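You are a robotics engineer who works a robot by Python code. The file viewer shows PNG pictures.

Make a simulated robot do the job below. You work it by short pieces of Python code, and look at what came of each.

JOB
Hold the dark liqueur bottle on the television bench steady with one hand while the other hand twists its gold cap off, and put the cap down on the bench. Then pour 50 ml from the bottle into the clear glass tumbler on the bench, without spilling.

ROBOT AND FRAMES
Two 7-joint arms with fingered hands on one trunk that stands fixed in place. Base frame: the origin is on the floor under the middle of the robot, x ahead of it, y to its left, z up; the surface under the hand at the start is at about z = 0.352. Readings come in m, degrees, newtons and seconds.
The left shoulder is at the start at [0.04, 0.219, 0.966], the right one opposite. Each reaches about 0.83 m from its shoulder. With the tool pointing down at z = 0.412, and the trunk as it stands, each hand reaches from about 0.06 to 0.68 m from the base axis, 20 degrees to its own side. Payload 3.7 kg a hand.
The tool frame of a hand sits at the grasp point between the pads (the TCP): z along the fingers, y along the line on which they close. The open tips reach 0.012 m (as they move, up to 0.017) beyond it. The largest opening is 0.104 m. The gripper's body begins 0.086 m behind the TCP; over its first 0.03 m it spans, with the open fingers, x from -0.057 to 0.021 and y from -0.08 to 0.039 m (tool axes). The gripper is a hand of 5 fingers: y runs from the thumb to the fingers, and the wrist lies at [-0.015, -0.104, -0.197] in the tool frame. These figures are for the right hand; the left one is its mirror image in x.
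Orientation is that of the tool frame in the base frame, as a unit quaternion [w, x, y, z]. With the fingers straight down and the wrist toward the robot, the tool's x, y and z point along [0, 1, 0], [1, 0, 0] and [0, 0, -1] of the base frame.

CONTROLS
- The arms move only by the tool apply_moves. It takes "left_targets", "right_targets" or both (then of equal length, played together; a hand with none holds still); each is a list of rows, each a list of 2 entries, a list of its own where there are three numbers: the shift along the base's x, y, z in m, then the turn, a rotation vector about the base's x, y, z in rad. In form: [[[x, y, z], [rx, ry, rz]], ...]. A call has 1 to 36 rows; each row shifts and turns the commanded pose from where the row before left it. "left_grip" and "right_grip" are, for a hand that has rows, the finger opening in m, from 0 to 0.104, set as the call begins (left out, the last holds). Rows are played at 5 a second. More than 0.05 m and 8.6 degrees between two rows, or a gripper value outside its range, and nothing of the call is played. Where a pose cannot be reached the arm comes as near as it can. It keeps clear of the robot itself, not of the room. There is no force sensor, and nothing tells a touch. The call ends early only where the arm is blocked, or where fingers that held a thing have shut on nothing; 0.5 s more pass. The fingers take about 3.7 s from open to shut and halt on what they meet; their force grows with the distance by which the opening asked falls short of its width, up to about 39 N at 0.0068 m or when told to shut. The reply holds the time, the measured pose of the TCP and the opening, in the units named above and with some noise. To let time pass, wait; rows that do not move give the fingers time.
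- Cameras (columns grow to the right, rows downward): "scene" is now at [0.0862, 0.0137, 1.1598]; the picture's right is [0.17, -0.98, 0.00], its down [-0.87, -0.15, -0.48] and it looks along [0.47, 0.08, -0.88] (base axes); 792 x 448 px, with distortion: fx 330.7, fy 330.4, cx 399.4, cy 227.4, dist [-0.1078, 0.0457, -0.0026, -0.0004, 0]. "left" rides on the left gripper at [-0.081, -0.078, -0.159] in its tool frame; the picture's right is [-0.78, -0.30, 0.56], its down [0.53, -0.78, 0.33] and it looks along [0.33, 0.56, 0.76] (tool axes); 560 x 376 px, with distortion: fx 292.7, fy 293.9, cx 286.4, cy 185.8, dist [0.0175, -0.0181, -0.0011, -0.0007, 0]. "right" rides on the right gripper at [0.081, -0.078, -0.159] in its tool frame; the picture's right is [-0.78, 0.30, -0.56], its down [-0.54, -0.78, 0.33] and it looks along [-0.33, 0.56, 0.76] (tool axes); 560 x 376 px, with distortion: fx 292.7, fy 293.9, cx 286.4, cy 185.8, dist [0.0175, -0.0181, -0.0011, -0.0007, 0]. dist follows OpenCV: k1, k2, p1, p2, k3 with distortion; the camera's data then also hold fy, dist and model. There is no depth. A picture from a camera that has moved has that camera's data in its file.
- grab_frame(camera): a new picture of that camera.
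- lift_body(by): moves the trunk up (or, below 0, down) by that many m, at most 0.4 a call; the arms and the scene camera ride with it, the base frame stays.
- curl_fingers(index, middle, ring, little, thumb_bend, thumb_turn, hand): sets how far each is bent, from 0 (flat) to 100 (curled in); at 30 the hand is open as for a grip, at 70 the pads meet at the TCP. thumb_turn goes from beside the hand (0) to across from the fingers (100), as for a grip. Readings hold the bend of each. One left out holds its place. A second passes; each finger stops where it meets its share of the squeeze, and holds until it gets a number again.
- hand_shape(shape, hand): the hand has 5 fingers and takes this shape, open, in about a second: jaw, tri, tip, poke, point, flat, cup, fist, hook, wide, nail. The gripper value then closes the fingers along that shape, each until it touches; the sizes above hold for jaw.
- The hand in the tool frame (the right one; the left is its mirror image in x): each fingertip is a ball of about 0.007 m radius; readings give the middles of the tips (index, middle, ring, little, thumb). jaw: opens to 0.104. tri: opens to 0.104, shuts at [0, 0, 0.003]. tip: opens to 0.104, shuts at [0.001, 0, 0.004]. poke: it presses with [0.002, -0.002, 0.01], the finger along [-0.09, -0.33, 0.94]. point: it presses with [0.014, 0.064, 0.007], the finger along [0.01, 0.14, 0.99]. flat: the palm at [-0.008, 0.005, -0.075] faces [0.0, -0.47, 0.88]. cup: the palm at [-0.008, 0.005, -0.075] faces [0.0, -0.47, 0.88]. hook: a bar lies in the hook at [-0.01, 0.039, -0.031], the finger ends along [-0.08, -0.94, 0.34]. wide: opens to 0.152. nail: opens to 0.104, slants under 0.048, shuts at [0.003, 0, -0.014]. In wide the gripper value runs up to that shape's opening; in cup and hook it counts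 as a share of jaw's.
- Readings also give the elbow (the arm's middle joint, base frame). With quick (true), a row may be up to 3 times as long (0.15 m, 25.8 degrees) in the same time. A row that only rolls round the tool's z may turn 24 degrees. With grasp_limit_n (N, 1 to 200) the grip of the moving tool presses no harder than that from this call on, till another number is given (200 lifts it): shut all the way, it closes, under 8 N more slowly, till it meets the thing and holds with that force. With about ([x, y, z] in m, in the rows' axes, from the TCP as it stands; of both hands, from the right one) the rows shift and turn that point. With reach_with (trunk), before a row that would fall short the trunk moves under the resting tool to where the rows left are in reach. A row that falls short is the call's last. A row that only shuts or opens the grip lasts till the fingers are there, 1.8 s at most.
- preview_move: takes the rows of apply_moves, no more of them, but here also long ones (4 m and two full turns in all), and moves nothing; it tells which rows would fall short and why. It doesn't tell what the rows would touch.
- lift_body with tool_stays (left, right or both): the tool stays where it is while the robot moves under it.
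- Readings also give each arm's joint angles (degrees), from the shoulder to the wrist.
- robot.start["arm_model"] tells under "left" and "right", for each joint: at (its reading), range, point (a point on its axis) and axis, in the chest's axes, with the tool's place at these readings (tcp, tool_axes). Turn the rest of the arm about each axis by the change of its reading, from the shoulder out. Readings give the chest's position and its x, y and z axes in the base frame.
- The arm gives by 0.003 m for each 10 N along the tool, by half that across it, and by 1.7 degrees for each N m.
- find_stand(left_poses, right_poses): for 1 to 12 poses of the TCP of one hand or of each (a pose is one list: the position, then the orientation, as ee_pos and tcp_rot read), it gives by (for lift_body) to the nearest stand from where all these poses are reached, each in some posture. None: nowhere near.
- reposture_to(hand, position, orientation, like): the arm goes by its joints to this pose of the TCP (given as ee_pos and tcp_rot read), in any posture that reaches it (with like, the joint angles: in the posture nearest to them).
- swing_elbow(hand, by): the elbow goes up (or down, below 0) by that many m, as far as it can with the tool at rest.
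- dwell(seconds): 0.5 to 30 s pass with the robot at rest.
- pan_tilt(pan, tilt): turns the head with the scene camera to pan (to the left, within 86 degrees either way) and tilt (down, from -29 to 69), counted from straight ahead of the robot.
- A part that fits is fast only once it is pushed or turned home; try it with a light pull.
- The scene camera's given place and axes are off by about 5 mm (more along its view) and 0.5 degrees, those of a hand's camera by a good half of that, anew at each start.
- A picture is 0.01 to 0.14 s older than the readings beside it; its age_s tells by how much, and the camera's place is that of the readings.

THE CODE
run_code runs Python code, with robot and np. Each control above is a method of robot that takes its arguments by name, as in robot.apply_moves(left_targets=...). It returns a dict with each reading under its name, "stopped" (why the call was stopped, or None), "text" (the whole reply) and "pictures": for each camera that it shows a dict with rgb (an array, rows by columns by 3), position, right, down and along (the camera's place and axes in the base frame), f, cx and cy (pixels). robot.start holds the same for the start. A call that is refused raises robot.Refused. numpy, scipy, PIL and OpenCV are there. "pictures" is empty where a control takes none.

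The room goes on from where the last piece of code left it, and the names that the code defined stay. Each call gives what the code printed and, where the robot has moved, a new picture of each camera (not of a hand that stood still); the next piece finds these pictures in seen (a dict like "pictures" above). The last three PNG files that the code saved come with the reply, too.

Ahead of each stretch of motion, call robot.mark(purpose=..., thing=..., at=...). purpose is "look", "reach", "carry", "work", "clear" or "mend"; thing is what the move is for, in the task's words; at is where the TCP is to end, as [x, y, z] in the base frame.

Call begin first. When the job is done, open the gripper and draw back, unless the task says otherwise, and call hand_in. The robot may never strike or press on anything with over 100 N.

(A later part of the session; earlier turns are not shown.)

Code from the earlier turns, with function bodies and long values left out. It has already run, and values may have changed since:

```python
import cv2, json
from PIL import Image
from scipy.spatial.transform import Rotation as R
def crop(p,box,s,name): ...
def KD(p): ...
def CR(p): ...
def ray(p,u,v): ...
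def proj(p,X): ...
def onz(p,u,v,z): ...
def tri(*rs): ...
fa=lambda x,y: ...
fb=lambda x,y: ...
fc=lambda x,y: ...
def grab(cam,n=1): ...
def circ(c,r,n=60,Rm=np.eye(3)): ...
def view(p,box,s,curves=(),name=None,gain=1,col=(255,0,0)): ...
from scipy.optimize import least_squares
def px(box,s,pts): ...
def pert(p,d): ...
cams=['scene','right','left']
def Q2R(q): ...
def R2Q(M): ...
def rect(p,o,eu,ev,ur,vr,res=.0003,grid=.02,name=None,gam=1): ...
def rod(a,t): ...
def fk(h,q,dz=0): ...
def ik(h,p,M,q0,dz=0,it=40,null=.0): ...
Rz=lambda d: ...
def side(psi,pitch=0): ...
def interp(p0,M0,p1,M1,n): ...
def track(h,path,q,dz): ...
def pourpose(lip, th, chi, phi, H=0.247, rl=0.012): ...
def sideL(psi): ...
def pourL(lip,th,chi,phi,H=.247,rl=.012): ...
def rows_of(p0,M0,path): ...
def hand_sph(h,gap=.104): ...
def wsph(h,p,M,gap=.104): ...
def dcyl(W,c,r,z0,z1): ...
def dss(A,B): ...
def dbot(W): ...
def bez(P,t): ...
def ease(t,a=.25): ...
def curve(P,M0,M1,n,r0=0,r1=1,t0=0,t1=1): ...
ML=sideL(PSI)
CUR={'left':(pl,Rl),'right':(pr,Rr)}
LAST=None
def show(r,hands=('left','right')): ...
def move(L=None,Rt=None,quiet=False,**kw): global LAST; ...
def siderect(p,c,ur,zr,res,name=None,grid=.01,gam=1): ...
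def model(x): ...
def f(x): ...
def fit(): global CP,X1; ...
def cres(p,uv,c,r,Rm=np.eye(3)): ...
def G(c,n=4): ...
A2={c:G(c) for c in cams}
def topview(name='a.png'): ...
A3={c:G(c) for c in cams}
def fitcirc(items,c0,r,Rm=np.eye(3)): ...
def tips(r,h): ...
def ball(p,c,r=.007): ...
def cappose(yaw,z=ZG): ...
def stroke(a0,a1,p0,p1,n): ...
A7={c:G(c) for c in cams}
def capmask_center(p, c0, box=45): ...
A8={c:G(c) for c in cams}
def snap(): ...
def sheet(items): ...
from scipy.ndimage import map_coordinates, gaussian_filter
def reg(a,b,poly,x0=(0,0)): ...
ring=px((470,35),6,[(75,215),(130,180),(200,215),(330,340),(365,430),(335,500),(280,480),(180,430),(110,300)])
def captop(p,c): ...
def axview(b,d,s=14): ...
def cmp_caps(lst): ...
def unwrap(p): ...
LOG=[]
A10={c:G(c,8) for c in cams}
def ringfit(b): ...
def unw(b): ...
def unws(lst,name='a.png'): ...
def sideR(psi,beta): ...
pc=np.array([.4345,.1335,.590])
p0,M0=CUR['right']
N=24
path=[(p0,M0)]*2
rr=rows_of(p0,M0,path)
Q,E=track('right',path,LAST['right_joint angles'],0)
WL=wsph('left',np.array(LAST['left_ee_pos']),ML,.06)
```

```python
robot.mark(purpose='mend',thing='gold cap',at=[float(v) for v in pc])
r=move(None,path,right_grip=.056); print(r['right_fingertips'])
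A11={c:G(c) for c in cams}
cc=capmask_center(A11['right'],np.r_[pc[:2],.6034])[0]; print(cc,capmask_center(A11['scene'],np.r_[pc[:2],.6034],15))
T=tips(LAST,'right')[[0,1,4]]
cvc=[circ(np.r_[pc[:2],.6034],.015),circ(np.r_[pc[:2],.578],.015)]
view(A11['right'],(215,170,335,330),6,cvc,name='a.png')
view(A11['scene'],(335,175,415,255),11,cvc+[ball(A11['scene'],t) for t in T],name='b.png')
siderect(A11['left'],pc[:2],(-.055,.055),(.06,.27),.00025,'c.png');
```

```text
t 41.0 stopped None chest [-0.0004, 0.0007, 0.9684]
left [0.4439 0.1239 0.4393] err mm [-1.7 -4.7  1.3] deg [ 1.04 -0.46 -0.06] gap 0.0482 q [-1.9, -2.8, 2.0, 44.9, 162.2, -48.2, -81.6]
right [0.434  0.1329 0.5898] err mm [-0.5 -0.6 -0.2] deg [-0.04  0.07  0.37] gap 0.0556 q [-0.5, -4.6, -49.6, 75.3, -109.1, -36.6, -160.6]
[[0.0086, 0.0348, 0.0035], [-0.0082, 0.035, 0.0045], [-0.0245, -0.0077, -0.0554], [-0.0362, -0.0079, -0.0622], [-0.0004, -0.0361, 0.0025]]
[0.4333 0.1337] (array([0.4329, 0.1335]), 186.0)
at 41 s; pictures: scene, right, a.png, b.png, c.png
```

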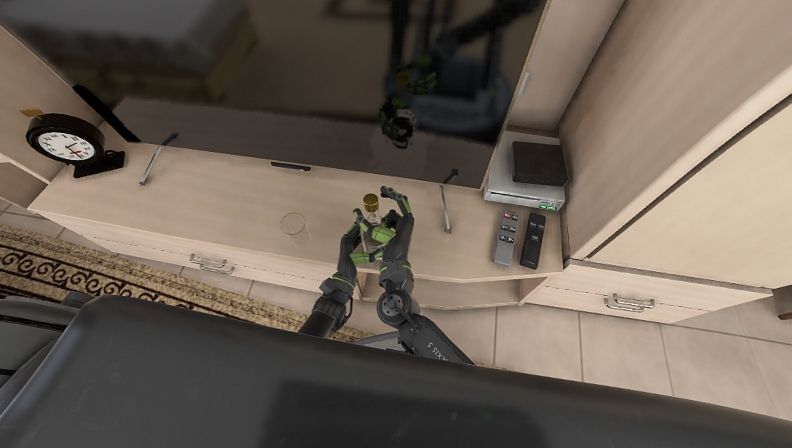

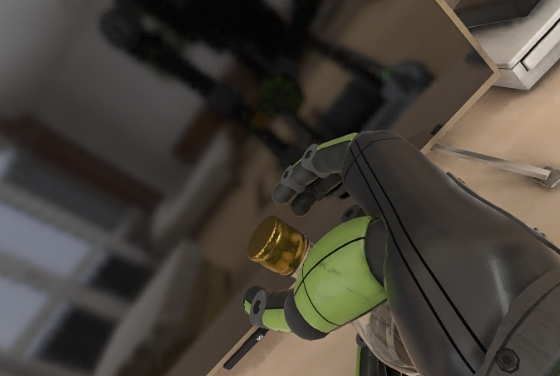

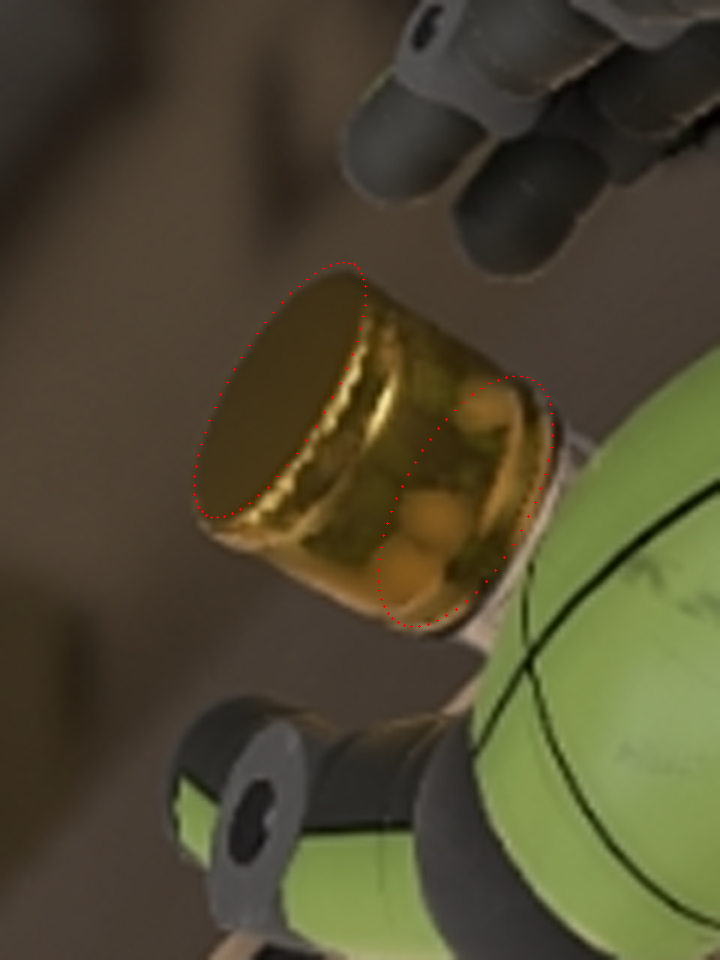

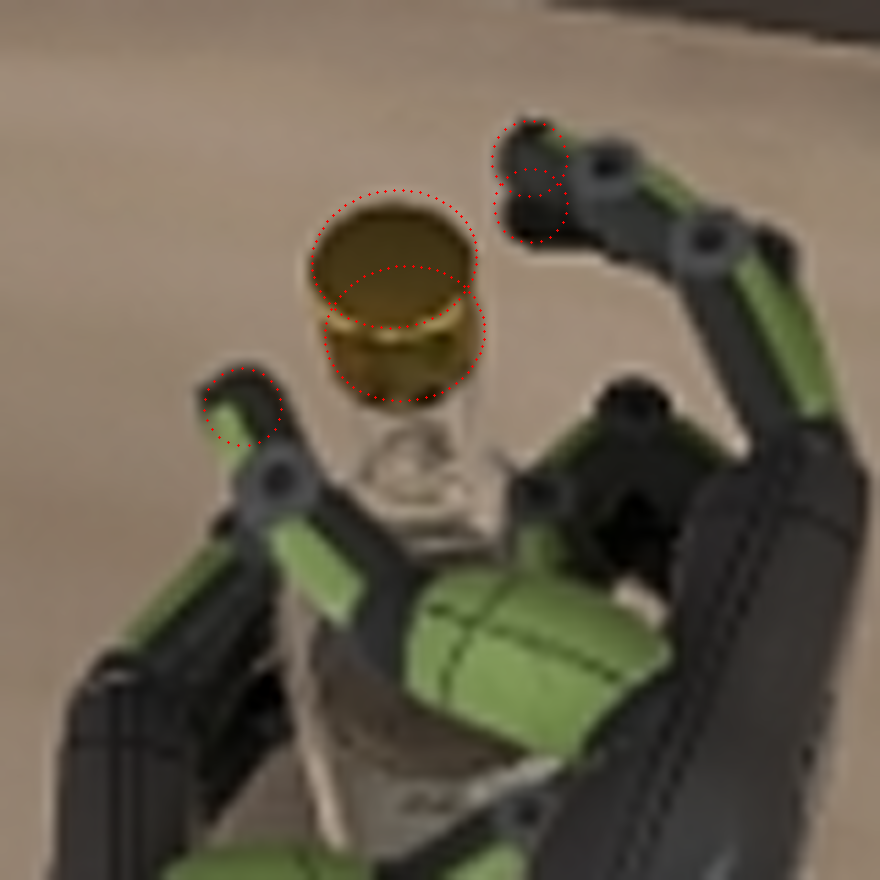

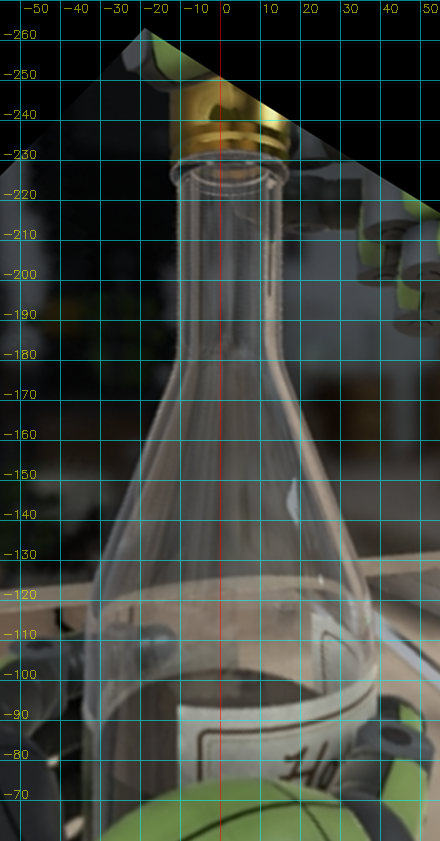

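```python
PIV=np.array([.434,.133,.590])
robot.mark(purpose='work',thing='gold cap',at=[float(v) for v in PIV])
LOG3=LOG; LOG=[]; SC=[]
def snap():
    a=G('right',2);b=G('left',3); LOG.append((a,b,LAST)); SC.append(G('scene',2))
    M=Q2R(LAST['right_tcp_rot'])
    print('t',LAST['t'],'R',np.array(LAST['right_ee_pos']),'psi %.1f'%np.degrees(np.arctan2(M[0,1],-M[1,1])),'gap',LAST['right_finger_gap'],LAST['right_bend'],(np.array(LAST['right_fingertips'])[[0,1,4]]*1000).round(1).tolist(),'L',np.array(LAST['left_ee_pos']),np.degrees(R.from_matrix(Q2R(LAST['left_tcp_rot'])@ML.T).as_rotvec()).round(1))
def sheet(k=3):
    Image.fromarray(np.hstack([view(a,(225,180,335,320),4) for a,b,_ in LOG[-k:]])).save('a.png')
    Image.fromarray(np.vstack([np.hstack([view(b,(470,20,560,150),5) for a,b,_ in LOG[-k:]]),np.hstack([view(s_,(335,170,410,245),6) for s_ in SC[-k:]])])).save('b.png')
    unws([A3['left'],A11['left']]+[b for a,b,_ in LOG[-k:]],'c.png')
move(None,[CUR['right']],right_grip=0.0,quiet=True); snap()
PS=52
if LAST['right_finger_gap']>.015:
    move(None,[(PIV,sideR(PS+4*i,0)) for i in (1,2,3,4)],quiet=True); PS+=16; snap()
sheet(2)
```

```text
t 43.8 R [0.4342 0.1327 0.5969] psi 52.3 gap 0.0168 [70.0, 58.0, 100.0, 100.0, 59.0, 100.0] [[12.4, 9.1, 1.7], [-8.0, 21.7, 6.0], [-3.2, -15.5, 1.1]] L [0.4437 0.1228 0.438 ] [ 1.  -0.5 -0.2]
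t 45.1 R [0.4352 0.1333 0.6014] psi 67.0 gap 0.0138 [71.0, 62.0, 100.0, 100.0, 62.0, 100.0] [[5.3, 5.9, 2.1], [-9.2, 18.2, 3.5], [-2.9, -18.6, 2.1]] L [0.4439 0.1232 0.4385] [ 1.  -0.5  0.7]
at 45 s; pictures: scene, right, a.png, b.png, c.png
```

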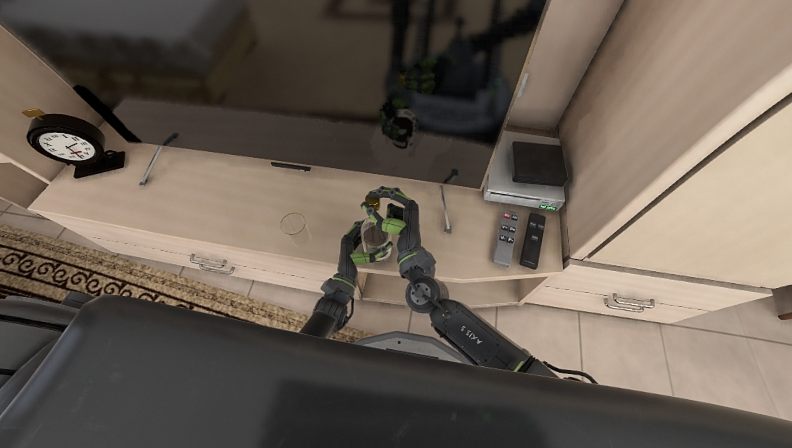

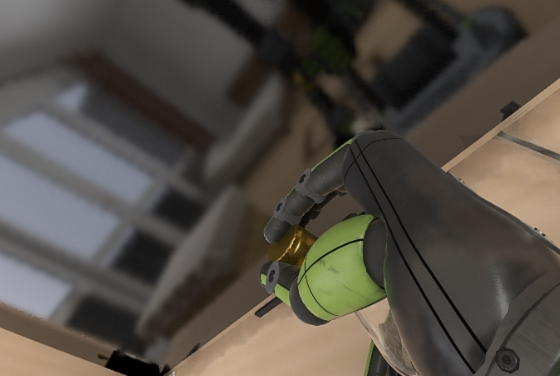

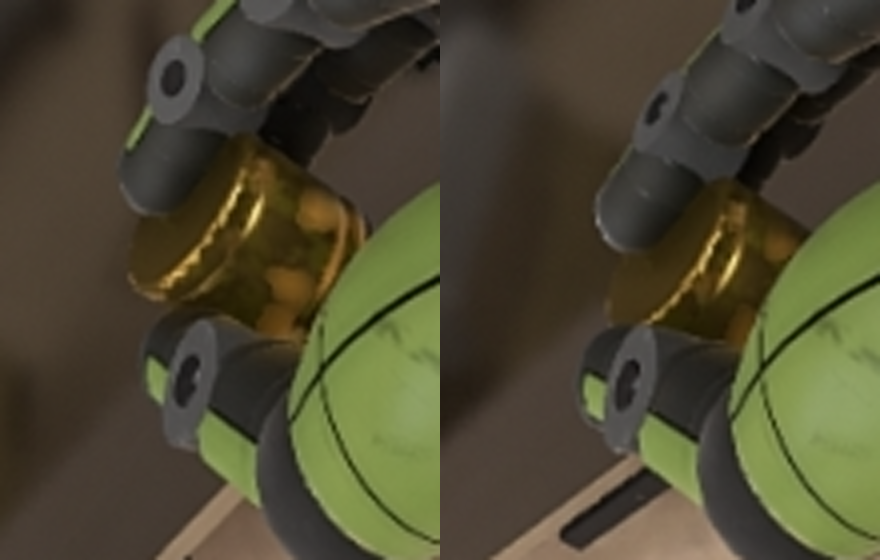

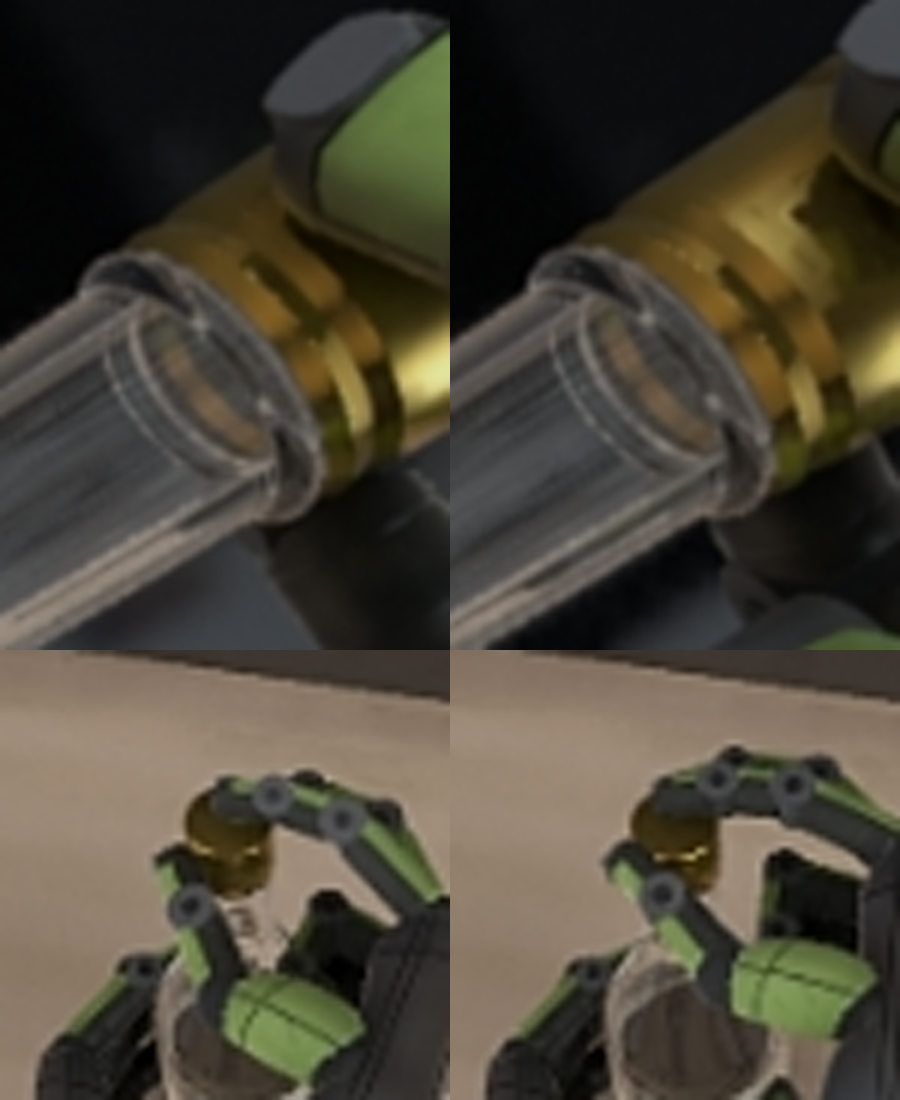

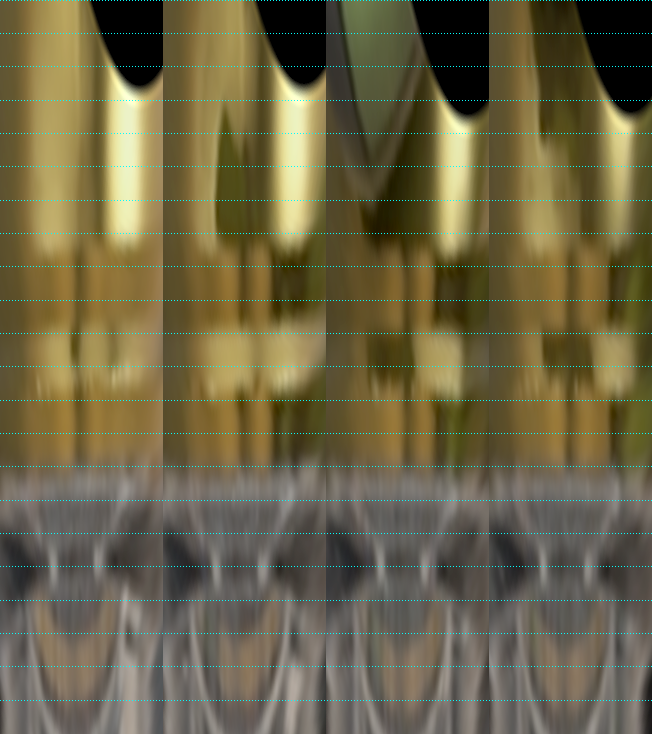

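```python
robot.mark(purpose='mend',thing='gold cap',at=[float(v) for v in PIV])
p0,M0=CUR['right']; M1=sideR(58,0); pb=PIV-.04*M1[:,2]
move(None,[(p0,M0)]*3+curve([p0,pb],M0,M1,5),right_grip=.07)
r=robot.hand_shape(shape='tip',hand='right'); print(r['right_fingertips'],r['right_bend'])
PS=50
pin=np.array([.434,.133,.5895])
move(None,curve([pb,pin],M1,sideR(PS,0),7),right_grip=.05); snap()
print(capmask_center(LOG[-1][0],np.r_[pc[:2],.6034])[0],capmask_center(SC[-1],np.r_[pc[:2],.6034],15)[0])
sheet(1)
```

```text
t 48.0 stopped None chest [0.0007, 0.0014, 0.9694]
left [0.4442 0.1237 0.4388] err mm [-1.4 -4.9  0.8] deg [ 0.79 -0.62 -0.09] gap 0.0482 q [-1.7, -2.7, 2.0, 44.5, 162.2, -48.6, -81.7]
right [0.4121 0.0977 0.5919] err mm [-0.7 -1.4  1.9] deg [0.28 0.34 0.13] gap 0.0699 q [-1.3, 6.6, -52.7, 85.2, -103.6, -32.7, -159.8]
[[0.0012, 0.0577, 0.0025], [-0.0094, -0.0043, -0.0456], [-0.0251, -0.0073, -0.055], [-0.0365, -0.0084, -0.0621], [0.0001, -0.059, 0.0014]] [30.0, 92.0, 95.0, 96.0, 30.0, 97.0]
t 51.5 stopped None chest [0.0008, 0.0017, 0.9694]
left [0.4438 0.123  0.438 ] err mm [-1.8 -5.6  0. ] deg [ 0.79 -0.62 -0.09] gap 0.0482 q [-1.7, -2.7, 2.0, 44.5, 162.2, -48.6, -81.7]
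right [0.4325 0.1318 0.5879] err mm [-1.5 -1.2 -1.6] deg [0.   0.18 0.3 ] gap 0.0505 q [3.3, -2.6, -56.5, 74.3, -100.8, -44.2, -163.0]
t 51.5 R [0.4325 0.1318 0.5879] psi 50.3 gap 0.0505 [50.0, 93.0, 95.0, 96.0, 51.0, 100.0] [[0.4, 32.0, 4.1], [-9.2, -4.6, -46.6], [-0.9, -32.4, 3.1]] L [0.4438 0.123  0.438 ] [ 0.8 -0.6 -0.1]
[0.4326 0.1337] [0.4333 0.1336]
at 51 s; pictures: scene, right, a.png, b.png, c.png
```

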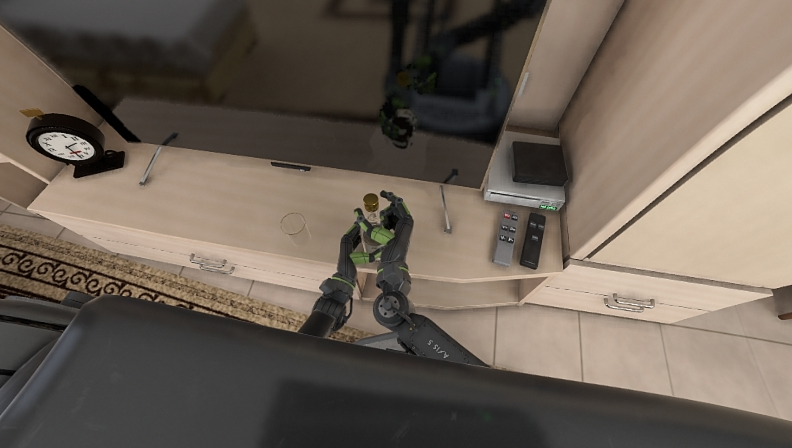

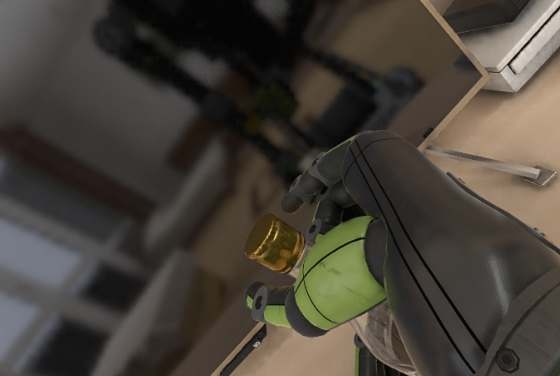

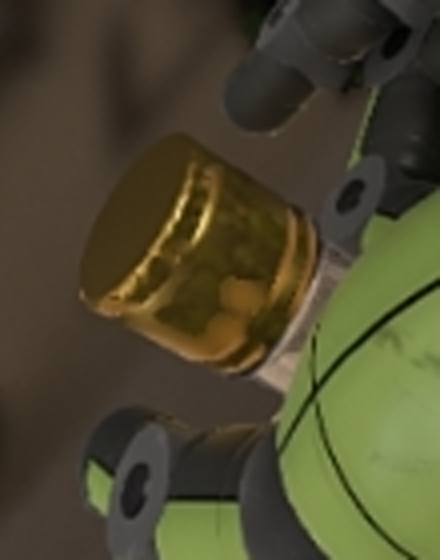

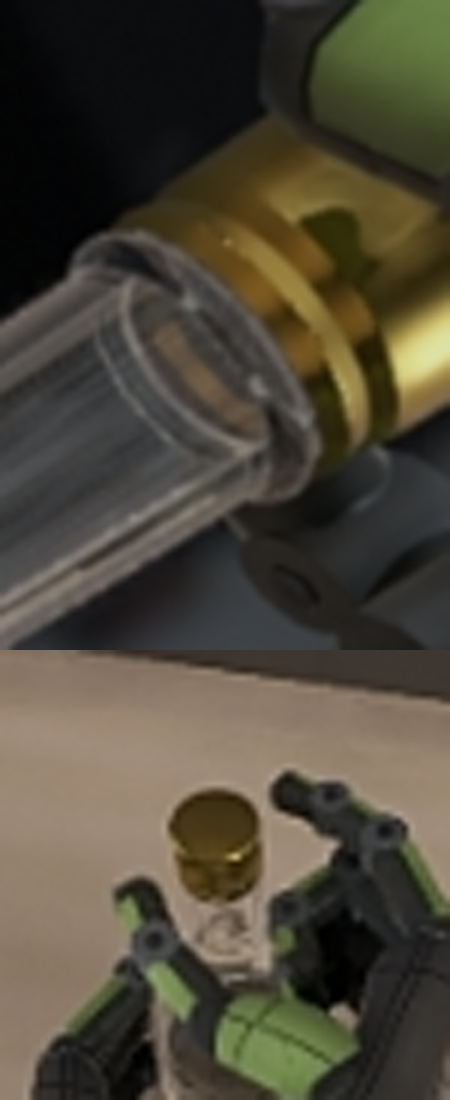

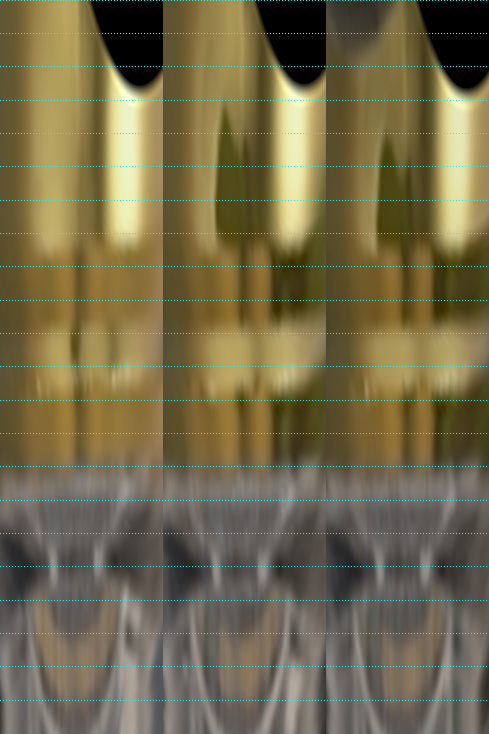

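```python
robot.mark(purpose='work',thing='gold cap',at=[float(v) for v in PIV])
PIV=np.array([.434,.133,.5895])
move(None,[CUR['right']],right_grip=0.0,quiet=True); snap()
if LAST['right_finger_gap']>.017:
    move(None,[(PIV,sideR(PS+4.5*i,0)) for i in (1,2,3,4)],quiet=True); PS+=18; snap()
sheet(2)
```

```text
t 53.2 R [0.4325 0.1322 0.5882] psi 50.2 gap 0.0271 [58.0, 96.0, 98.0, 99.0, 61.0, 100.0] [[0.9, 22.2, 3.2], [-8.8, -4.4, -52.5], [1.0, -16.2, 1.0]] L [0.4442 0.1228 0.438 ] [ 1.1 -0.7 -0.1]
t 54.5 R [0.4331 0.1323 0.5892] psi 68.1 gap 0.0261 [60.0, 100.0, 100.0, 100.0, 61.0, 100.0] [[-0.1, 21.5, 2.8], [-8.9, -2.9, -58.8], [0.5, -15.4, 1.6]] L [0.4442 0.1221 0.439 ] [ 1.4 -0.8  0.1]
at 54 s; pictures: scene, right, a.png, b.png, c.png
```

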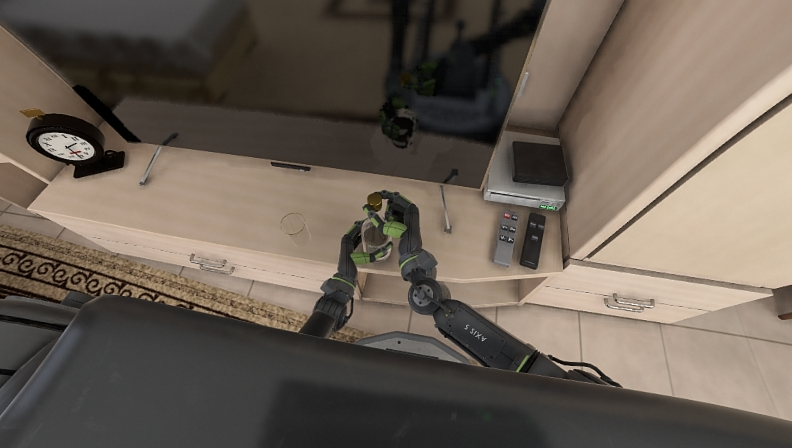

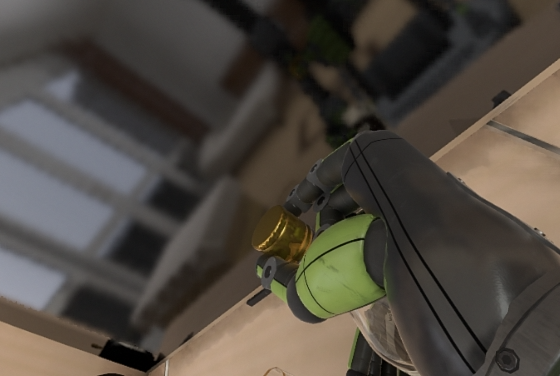

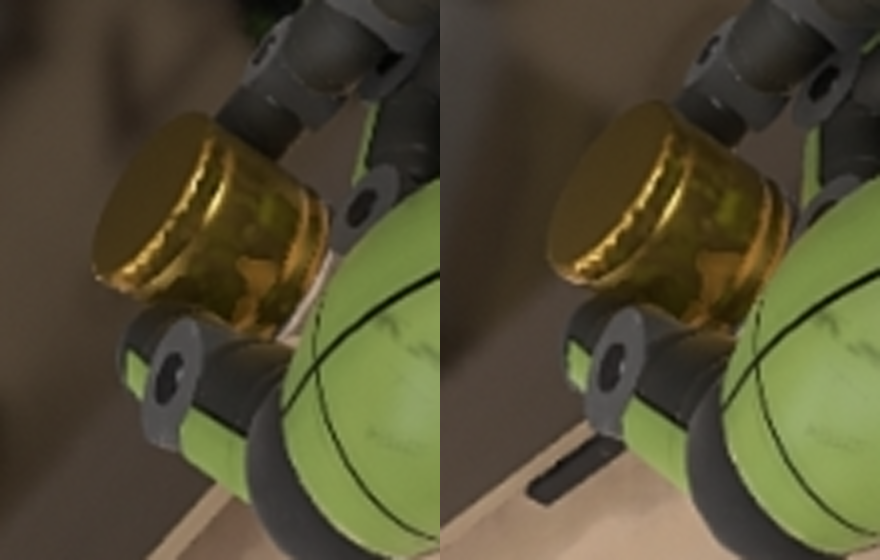

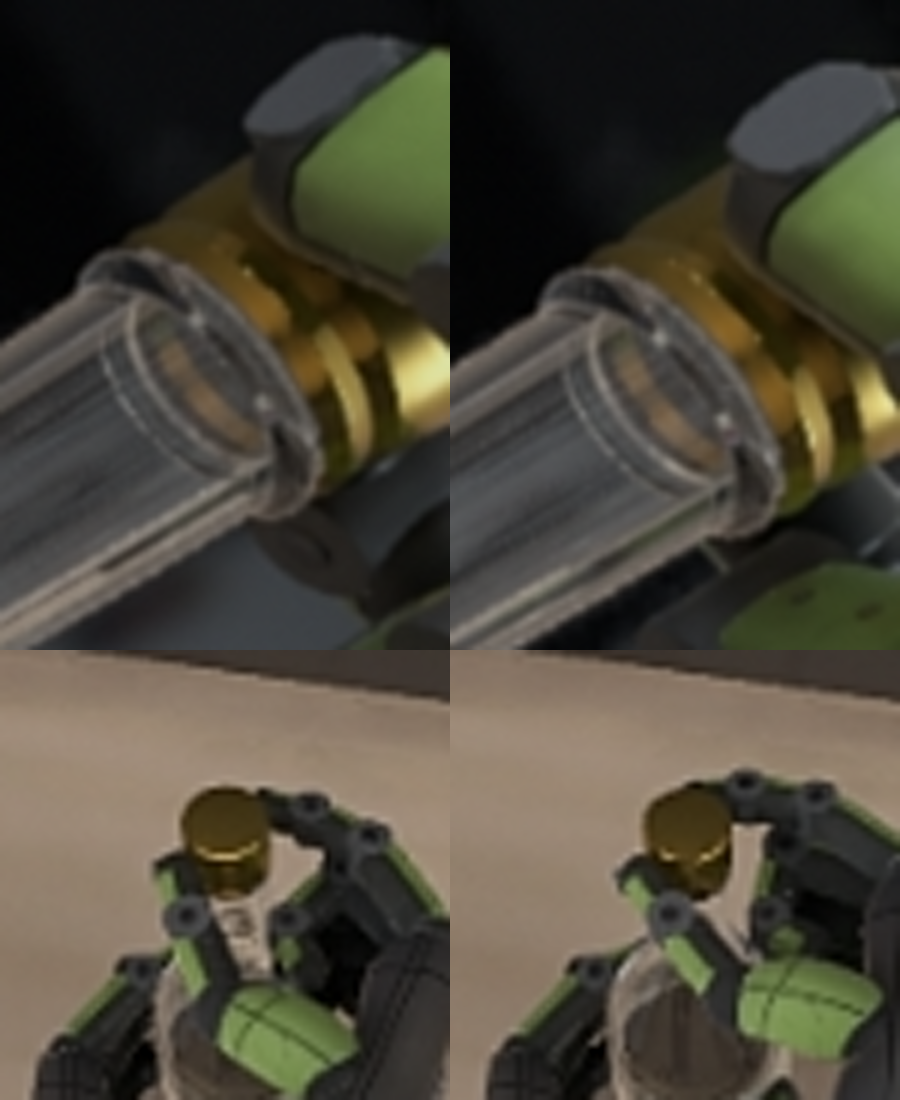

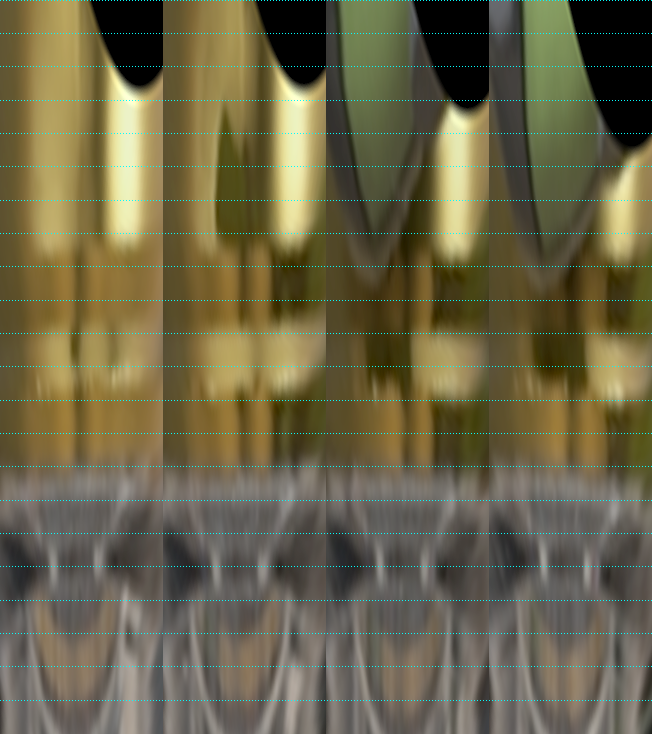

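```python
CC=np.array([.4338,.1338,.5895])
def spose(ps,dz=0):
    M=sideR(ps,0); return CC+[0,0,dz]-M@[0,.0018,.0012],M
def sstroke(a0,a1,n,z0=0,z1=0):
    e=CUR['right'][0]-spose(a0,z0)[0]; out=[]
    for t in np.linspace(0,1,n+1)[1:]:
        u=ease(t,.2); p,M=spose(a0+(a1-a0)*u,z0+(z1-z0)*u); out.append((p+e*max(0,1-2.5*u),M))
    return out
move(None,sstroke(68,98,6,0,.0003),quiet=True); snap()
ft=np.array(LAST['right_fingertips']); PS=98
if LAST['right_finger_gap']>.022 and abs(ft[[0,4],0]).max()<.004 and not LAST['stopped']:
    move(None,sstroke(98,128,6,.0003,.0006),quiet=True); snap(); PS=128
sheet(3)
```

```text
t 56.2 R [0.4322 0.1331 0.5878] psi 97.2 gap 0.0197 [70.0, 100.0, 100.0, 100.0, 63.0, 100.0] [[1.5, 10.9, 0.6], [-9.0, -1.2, -63.2], [2.8, -10.6, 0.7]] L [0.4446 0.1222 0.4407] [ 2.  -1.2  0.6]
at 56 s; pictures: scene, right, a.png, b.png, c.png
```

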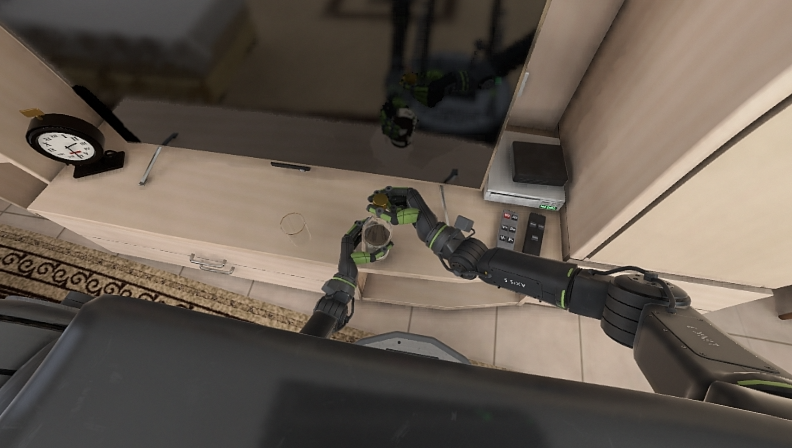

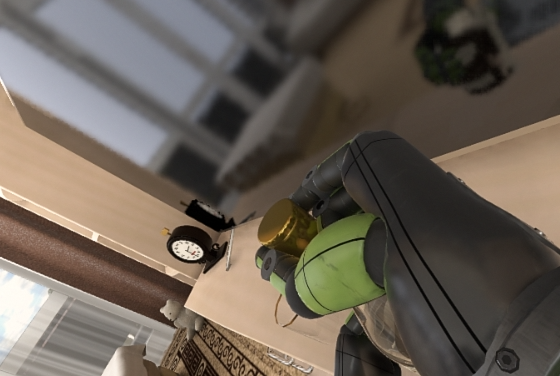

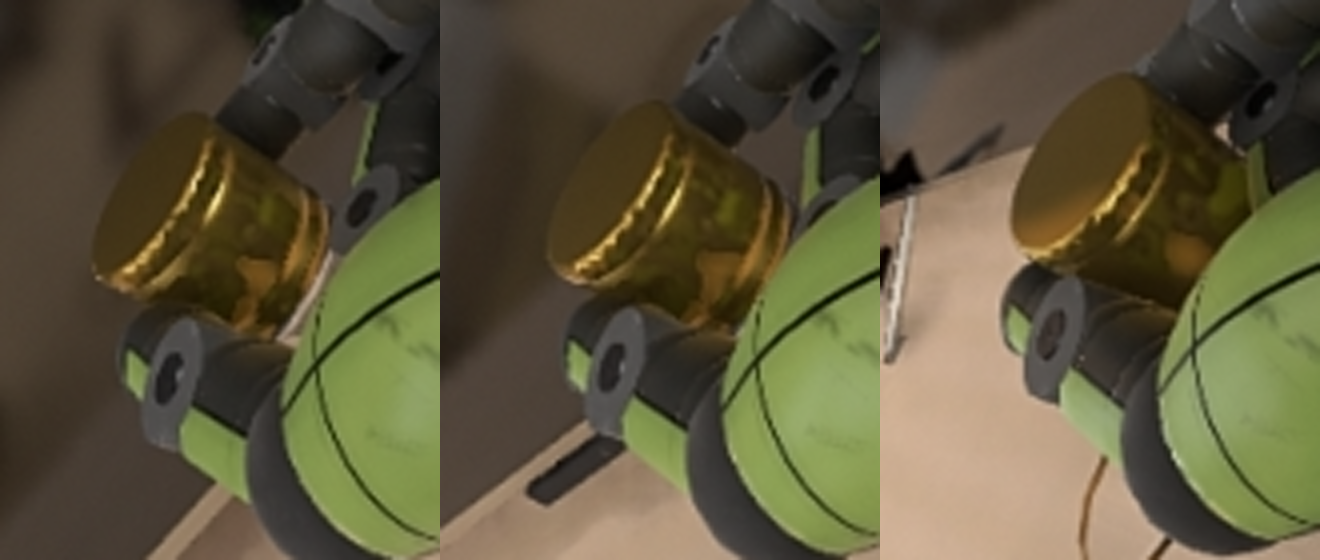

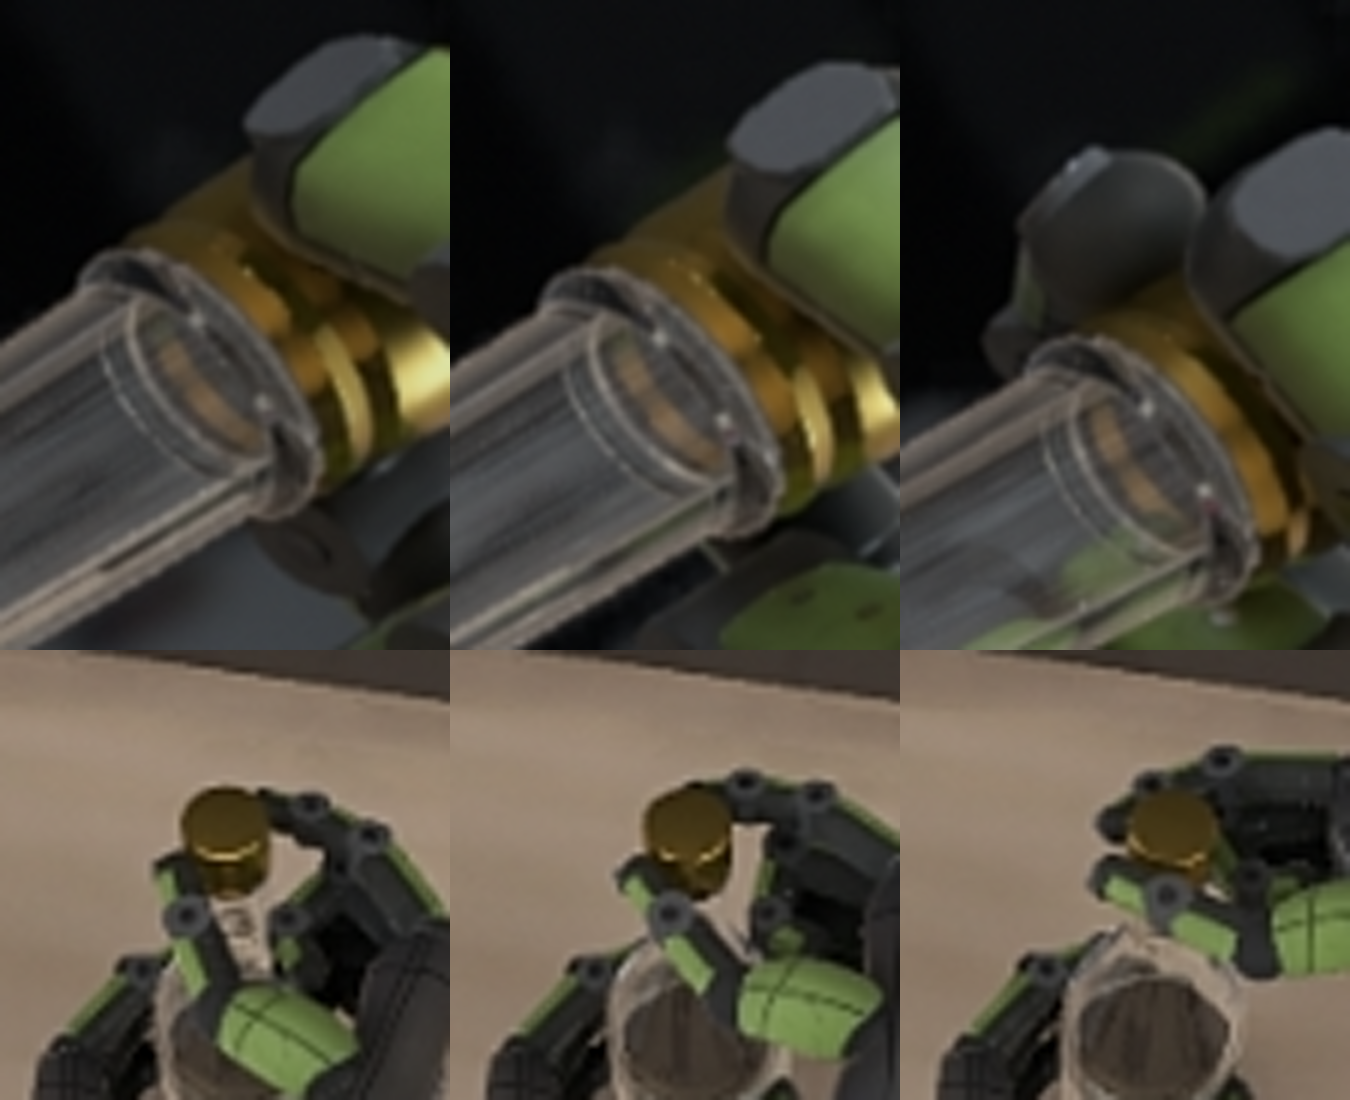

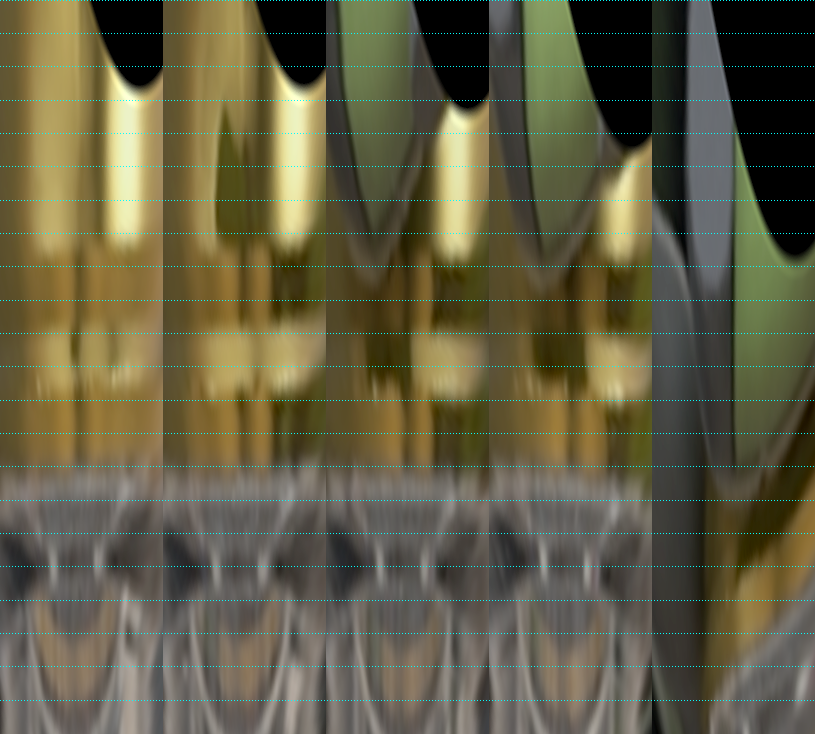

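```python
A12={c:G(c,8) for c in cams}
pR=np.array(LAST['right_ee_pos']); MR=Q2R(LAST['right_tcp_rot'])
uvR=px((225,180),4,[(1012-880,205),(1035-880,150),(1075-880,100),(1115-880,74)])
uvS=px((335,170),6,[(1128-900,828-650),(1145-900,797-650),(1175-900,789-650),(1205-900,800-650),(1217-900,828-650)])
c,e=fitcirc([(A12['right'],uvR,0),(A12['scene'],uvS,0)],np.array([.435,.12,.604]),.0147); print(c,e,(c-pR)@MR)
im=rect(A12['scene'],pR,MR[:,1],MR[:,2],(-.07,.07),(-.11,.04),res=.00018,gam=.6,grid=.01)
for t in np.array(LAST['right_fingertips'])[[0,4]]: cv2.circle(im,(int((t[1]+.07)/.00018),int((t[2]+.11)/.00018)),39,(255,0,0),1)
Image.fromarray(im).save('a.png')
view(A12['left'],(400,10,560,200),5,name='b.png')
siderect(A12['left'],pc[:2],(-.055,.075),(-.03,.27),.0003,'c.png');
print(LAST['text'])
```

```text
[0.4352 0.1137 0.6046] 0.31253431985059976 [ 0.0169  0.0004 -0.0195]
t: 56.2
left_ee_pos: [0.4446, 0.1222, 0.4407]
left_tcp_rot: [0.649, 0.299, 0.646, -0.27]
left_finger_gap: 0.0479
left_shape: jaw
left_bend: [49.0, 49.0, 48.0, 47.0, 58.0, 100.0]
left_fingertips: [[-0.0063, 0.0334, 0.0042], [0.011, 0.0355, 0.0047], [0.0273, 0.0349, 0.0007], [0.0432, 0.041, -0.013], [0.0017, -0.0367, 0.0025]]
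left_joint angles: [-1.9, -3.5, 2.7, 44.9, 162.2, -48.7, -83.5]
left_elbow: [0.0465, 0.2009, 0.6471]
right_ee_pos: [0.4322, 0.1331, 0.5878]
right_tcp_rot: [0.533, -0.468, -0.528, -0.467]
right_finger_gap: 0.0197
right_shape: tip
right_bend: [70.0, 100.0, 100.0, 100.0, 63.0, 100.0]
right_fingertips: [[0.0015, 0.0109, 0.0006], [-0.009, -0.0012, -0.0632], [-0.0252, -0.0034, -0.0657], [-0.0378, -0.0063, -0.071], [0.0028, -0.0106, 0.0007]]
right_joint angles: [40.3, 17.3, -93.6, 69.3, -121.9, -31.0, -99.1]
right_elbow: [0.2395, -0.2935, 0.7289]
right joints allow a turn about the tool's z of: [140.0, -50.0]
trunk travel left (down, up): [-0.202, 0.27]
chest position: [-0.0003, 0.0002, 0.968]
chest axes: [[1.0, 0.0, -0.0007], [0.0, 1.0, -0.0003], [0.0007, 0.0003, 1.0]]
head pan, tilt: [10.0, 61.6]
at 56 s; pictures: a.png, b.png, c.png
```

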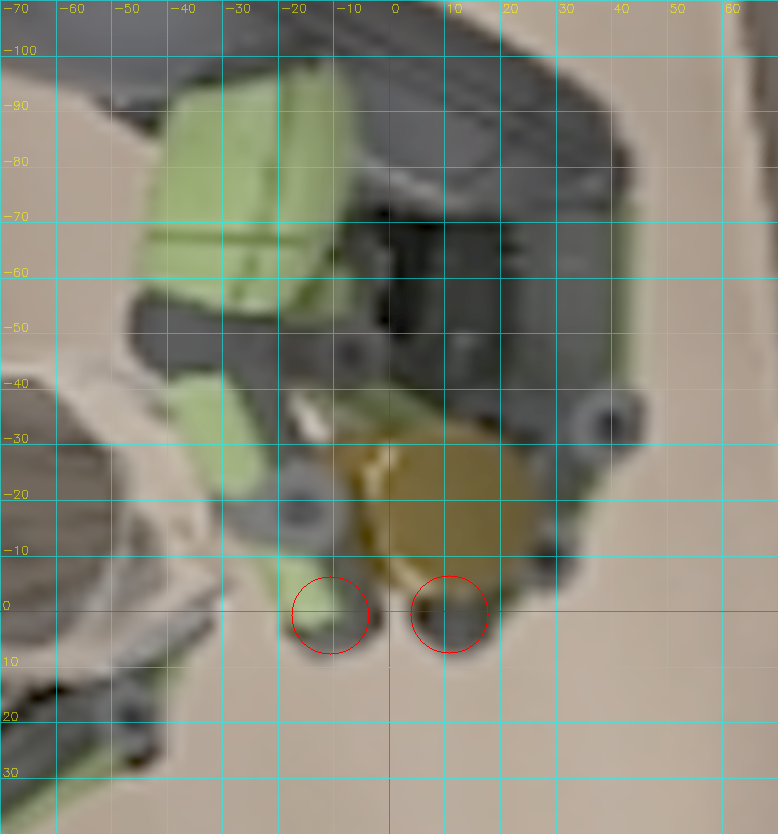

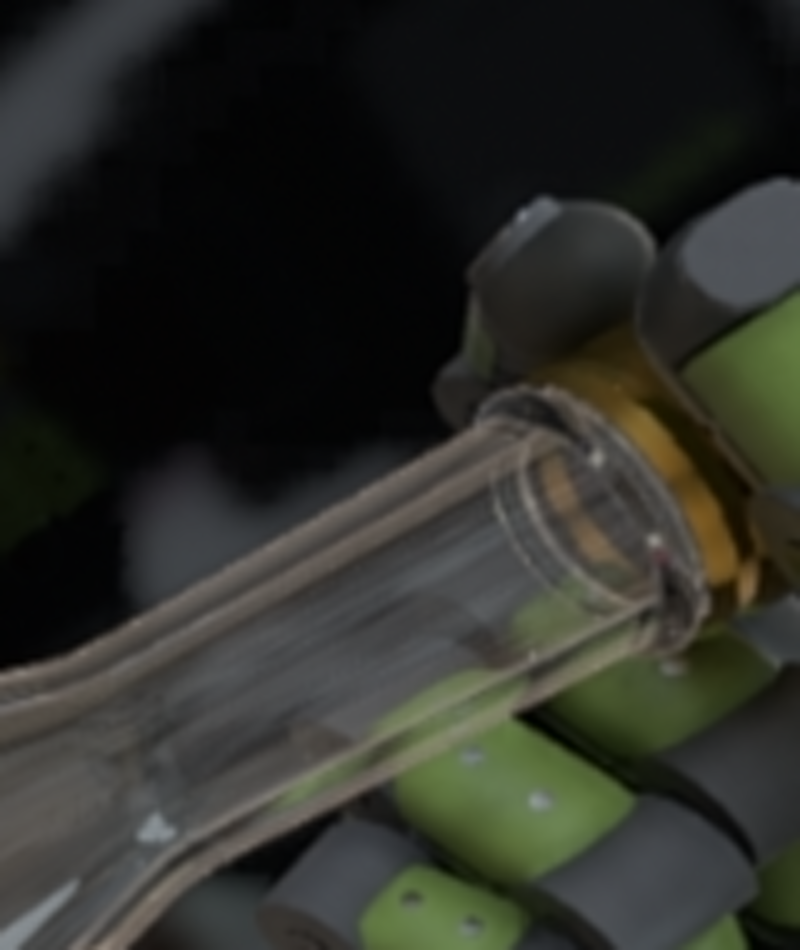

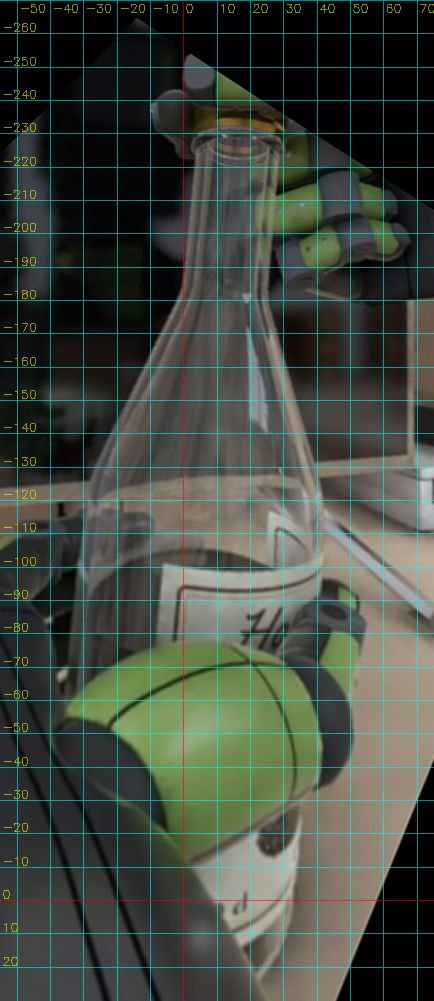

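```python
CT=np.array([0,.001,-.0175]); CC=np.array([.4338,.1325,.591])
def spose(ps,dz=0):
    M=sideR(ps,0); return CC+[0,0,dz]-M@CT,M
robot.mark(purpose='mend',thing='gold cap',at=[float(v) for v in spose(52)[0]])
print(robot.preview_move(right_targets=rows_of(*CUR['right'],[spose(a) for a in (90,70,52,70,90,110,120,125,130,135,140)]))['text'])
move(None,sstroke(98,52,9),right_grip=.034,quiet=True); snap(); PS=52
print(capmask_center(SC[-1],np.r_[pc[:2],.6034],15)[0])
sheet(2)
```

```text
right hand would fall short: row 11 (row 11: the arm is stretched; short by 0.001 m and 4.0 degrees; the last pose is in reach with the trunk moved by -0.1 m; with reach_with the robot looks for a place from which the rows are in reach)
right fingertips at the last pose, as now bent (base frame): [[0.425, 0.151, 0.593], [0.465, 0.1, 0.582], [0.466, 0.097, 0.566], [0.469, 0.092, 0.554], [0.411, 0.135, 0.594]]
t 58.3 R [0.4424 0.1463 0.5904] psi 52.2 gap 0.0329 [56.0, 93.0, 95.0, 96.0, 57.0, 100.0] [[-0.3, 24.6, 3.8], [-9.2, -3.7, -47.2], [0.5, -24.4, 3.3]] L [0.4444 0.1244 0.4393] [ 0.8 -0.7 -0.1]
[0.4392 0.1384]
at 58 s; pictures: scene, right, a.png, b.png, c.png
```

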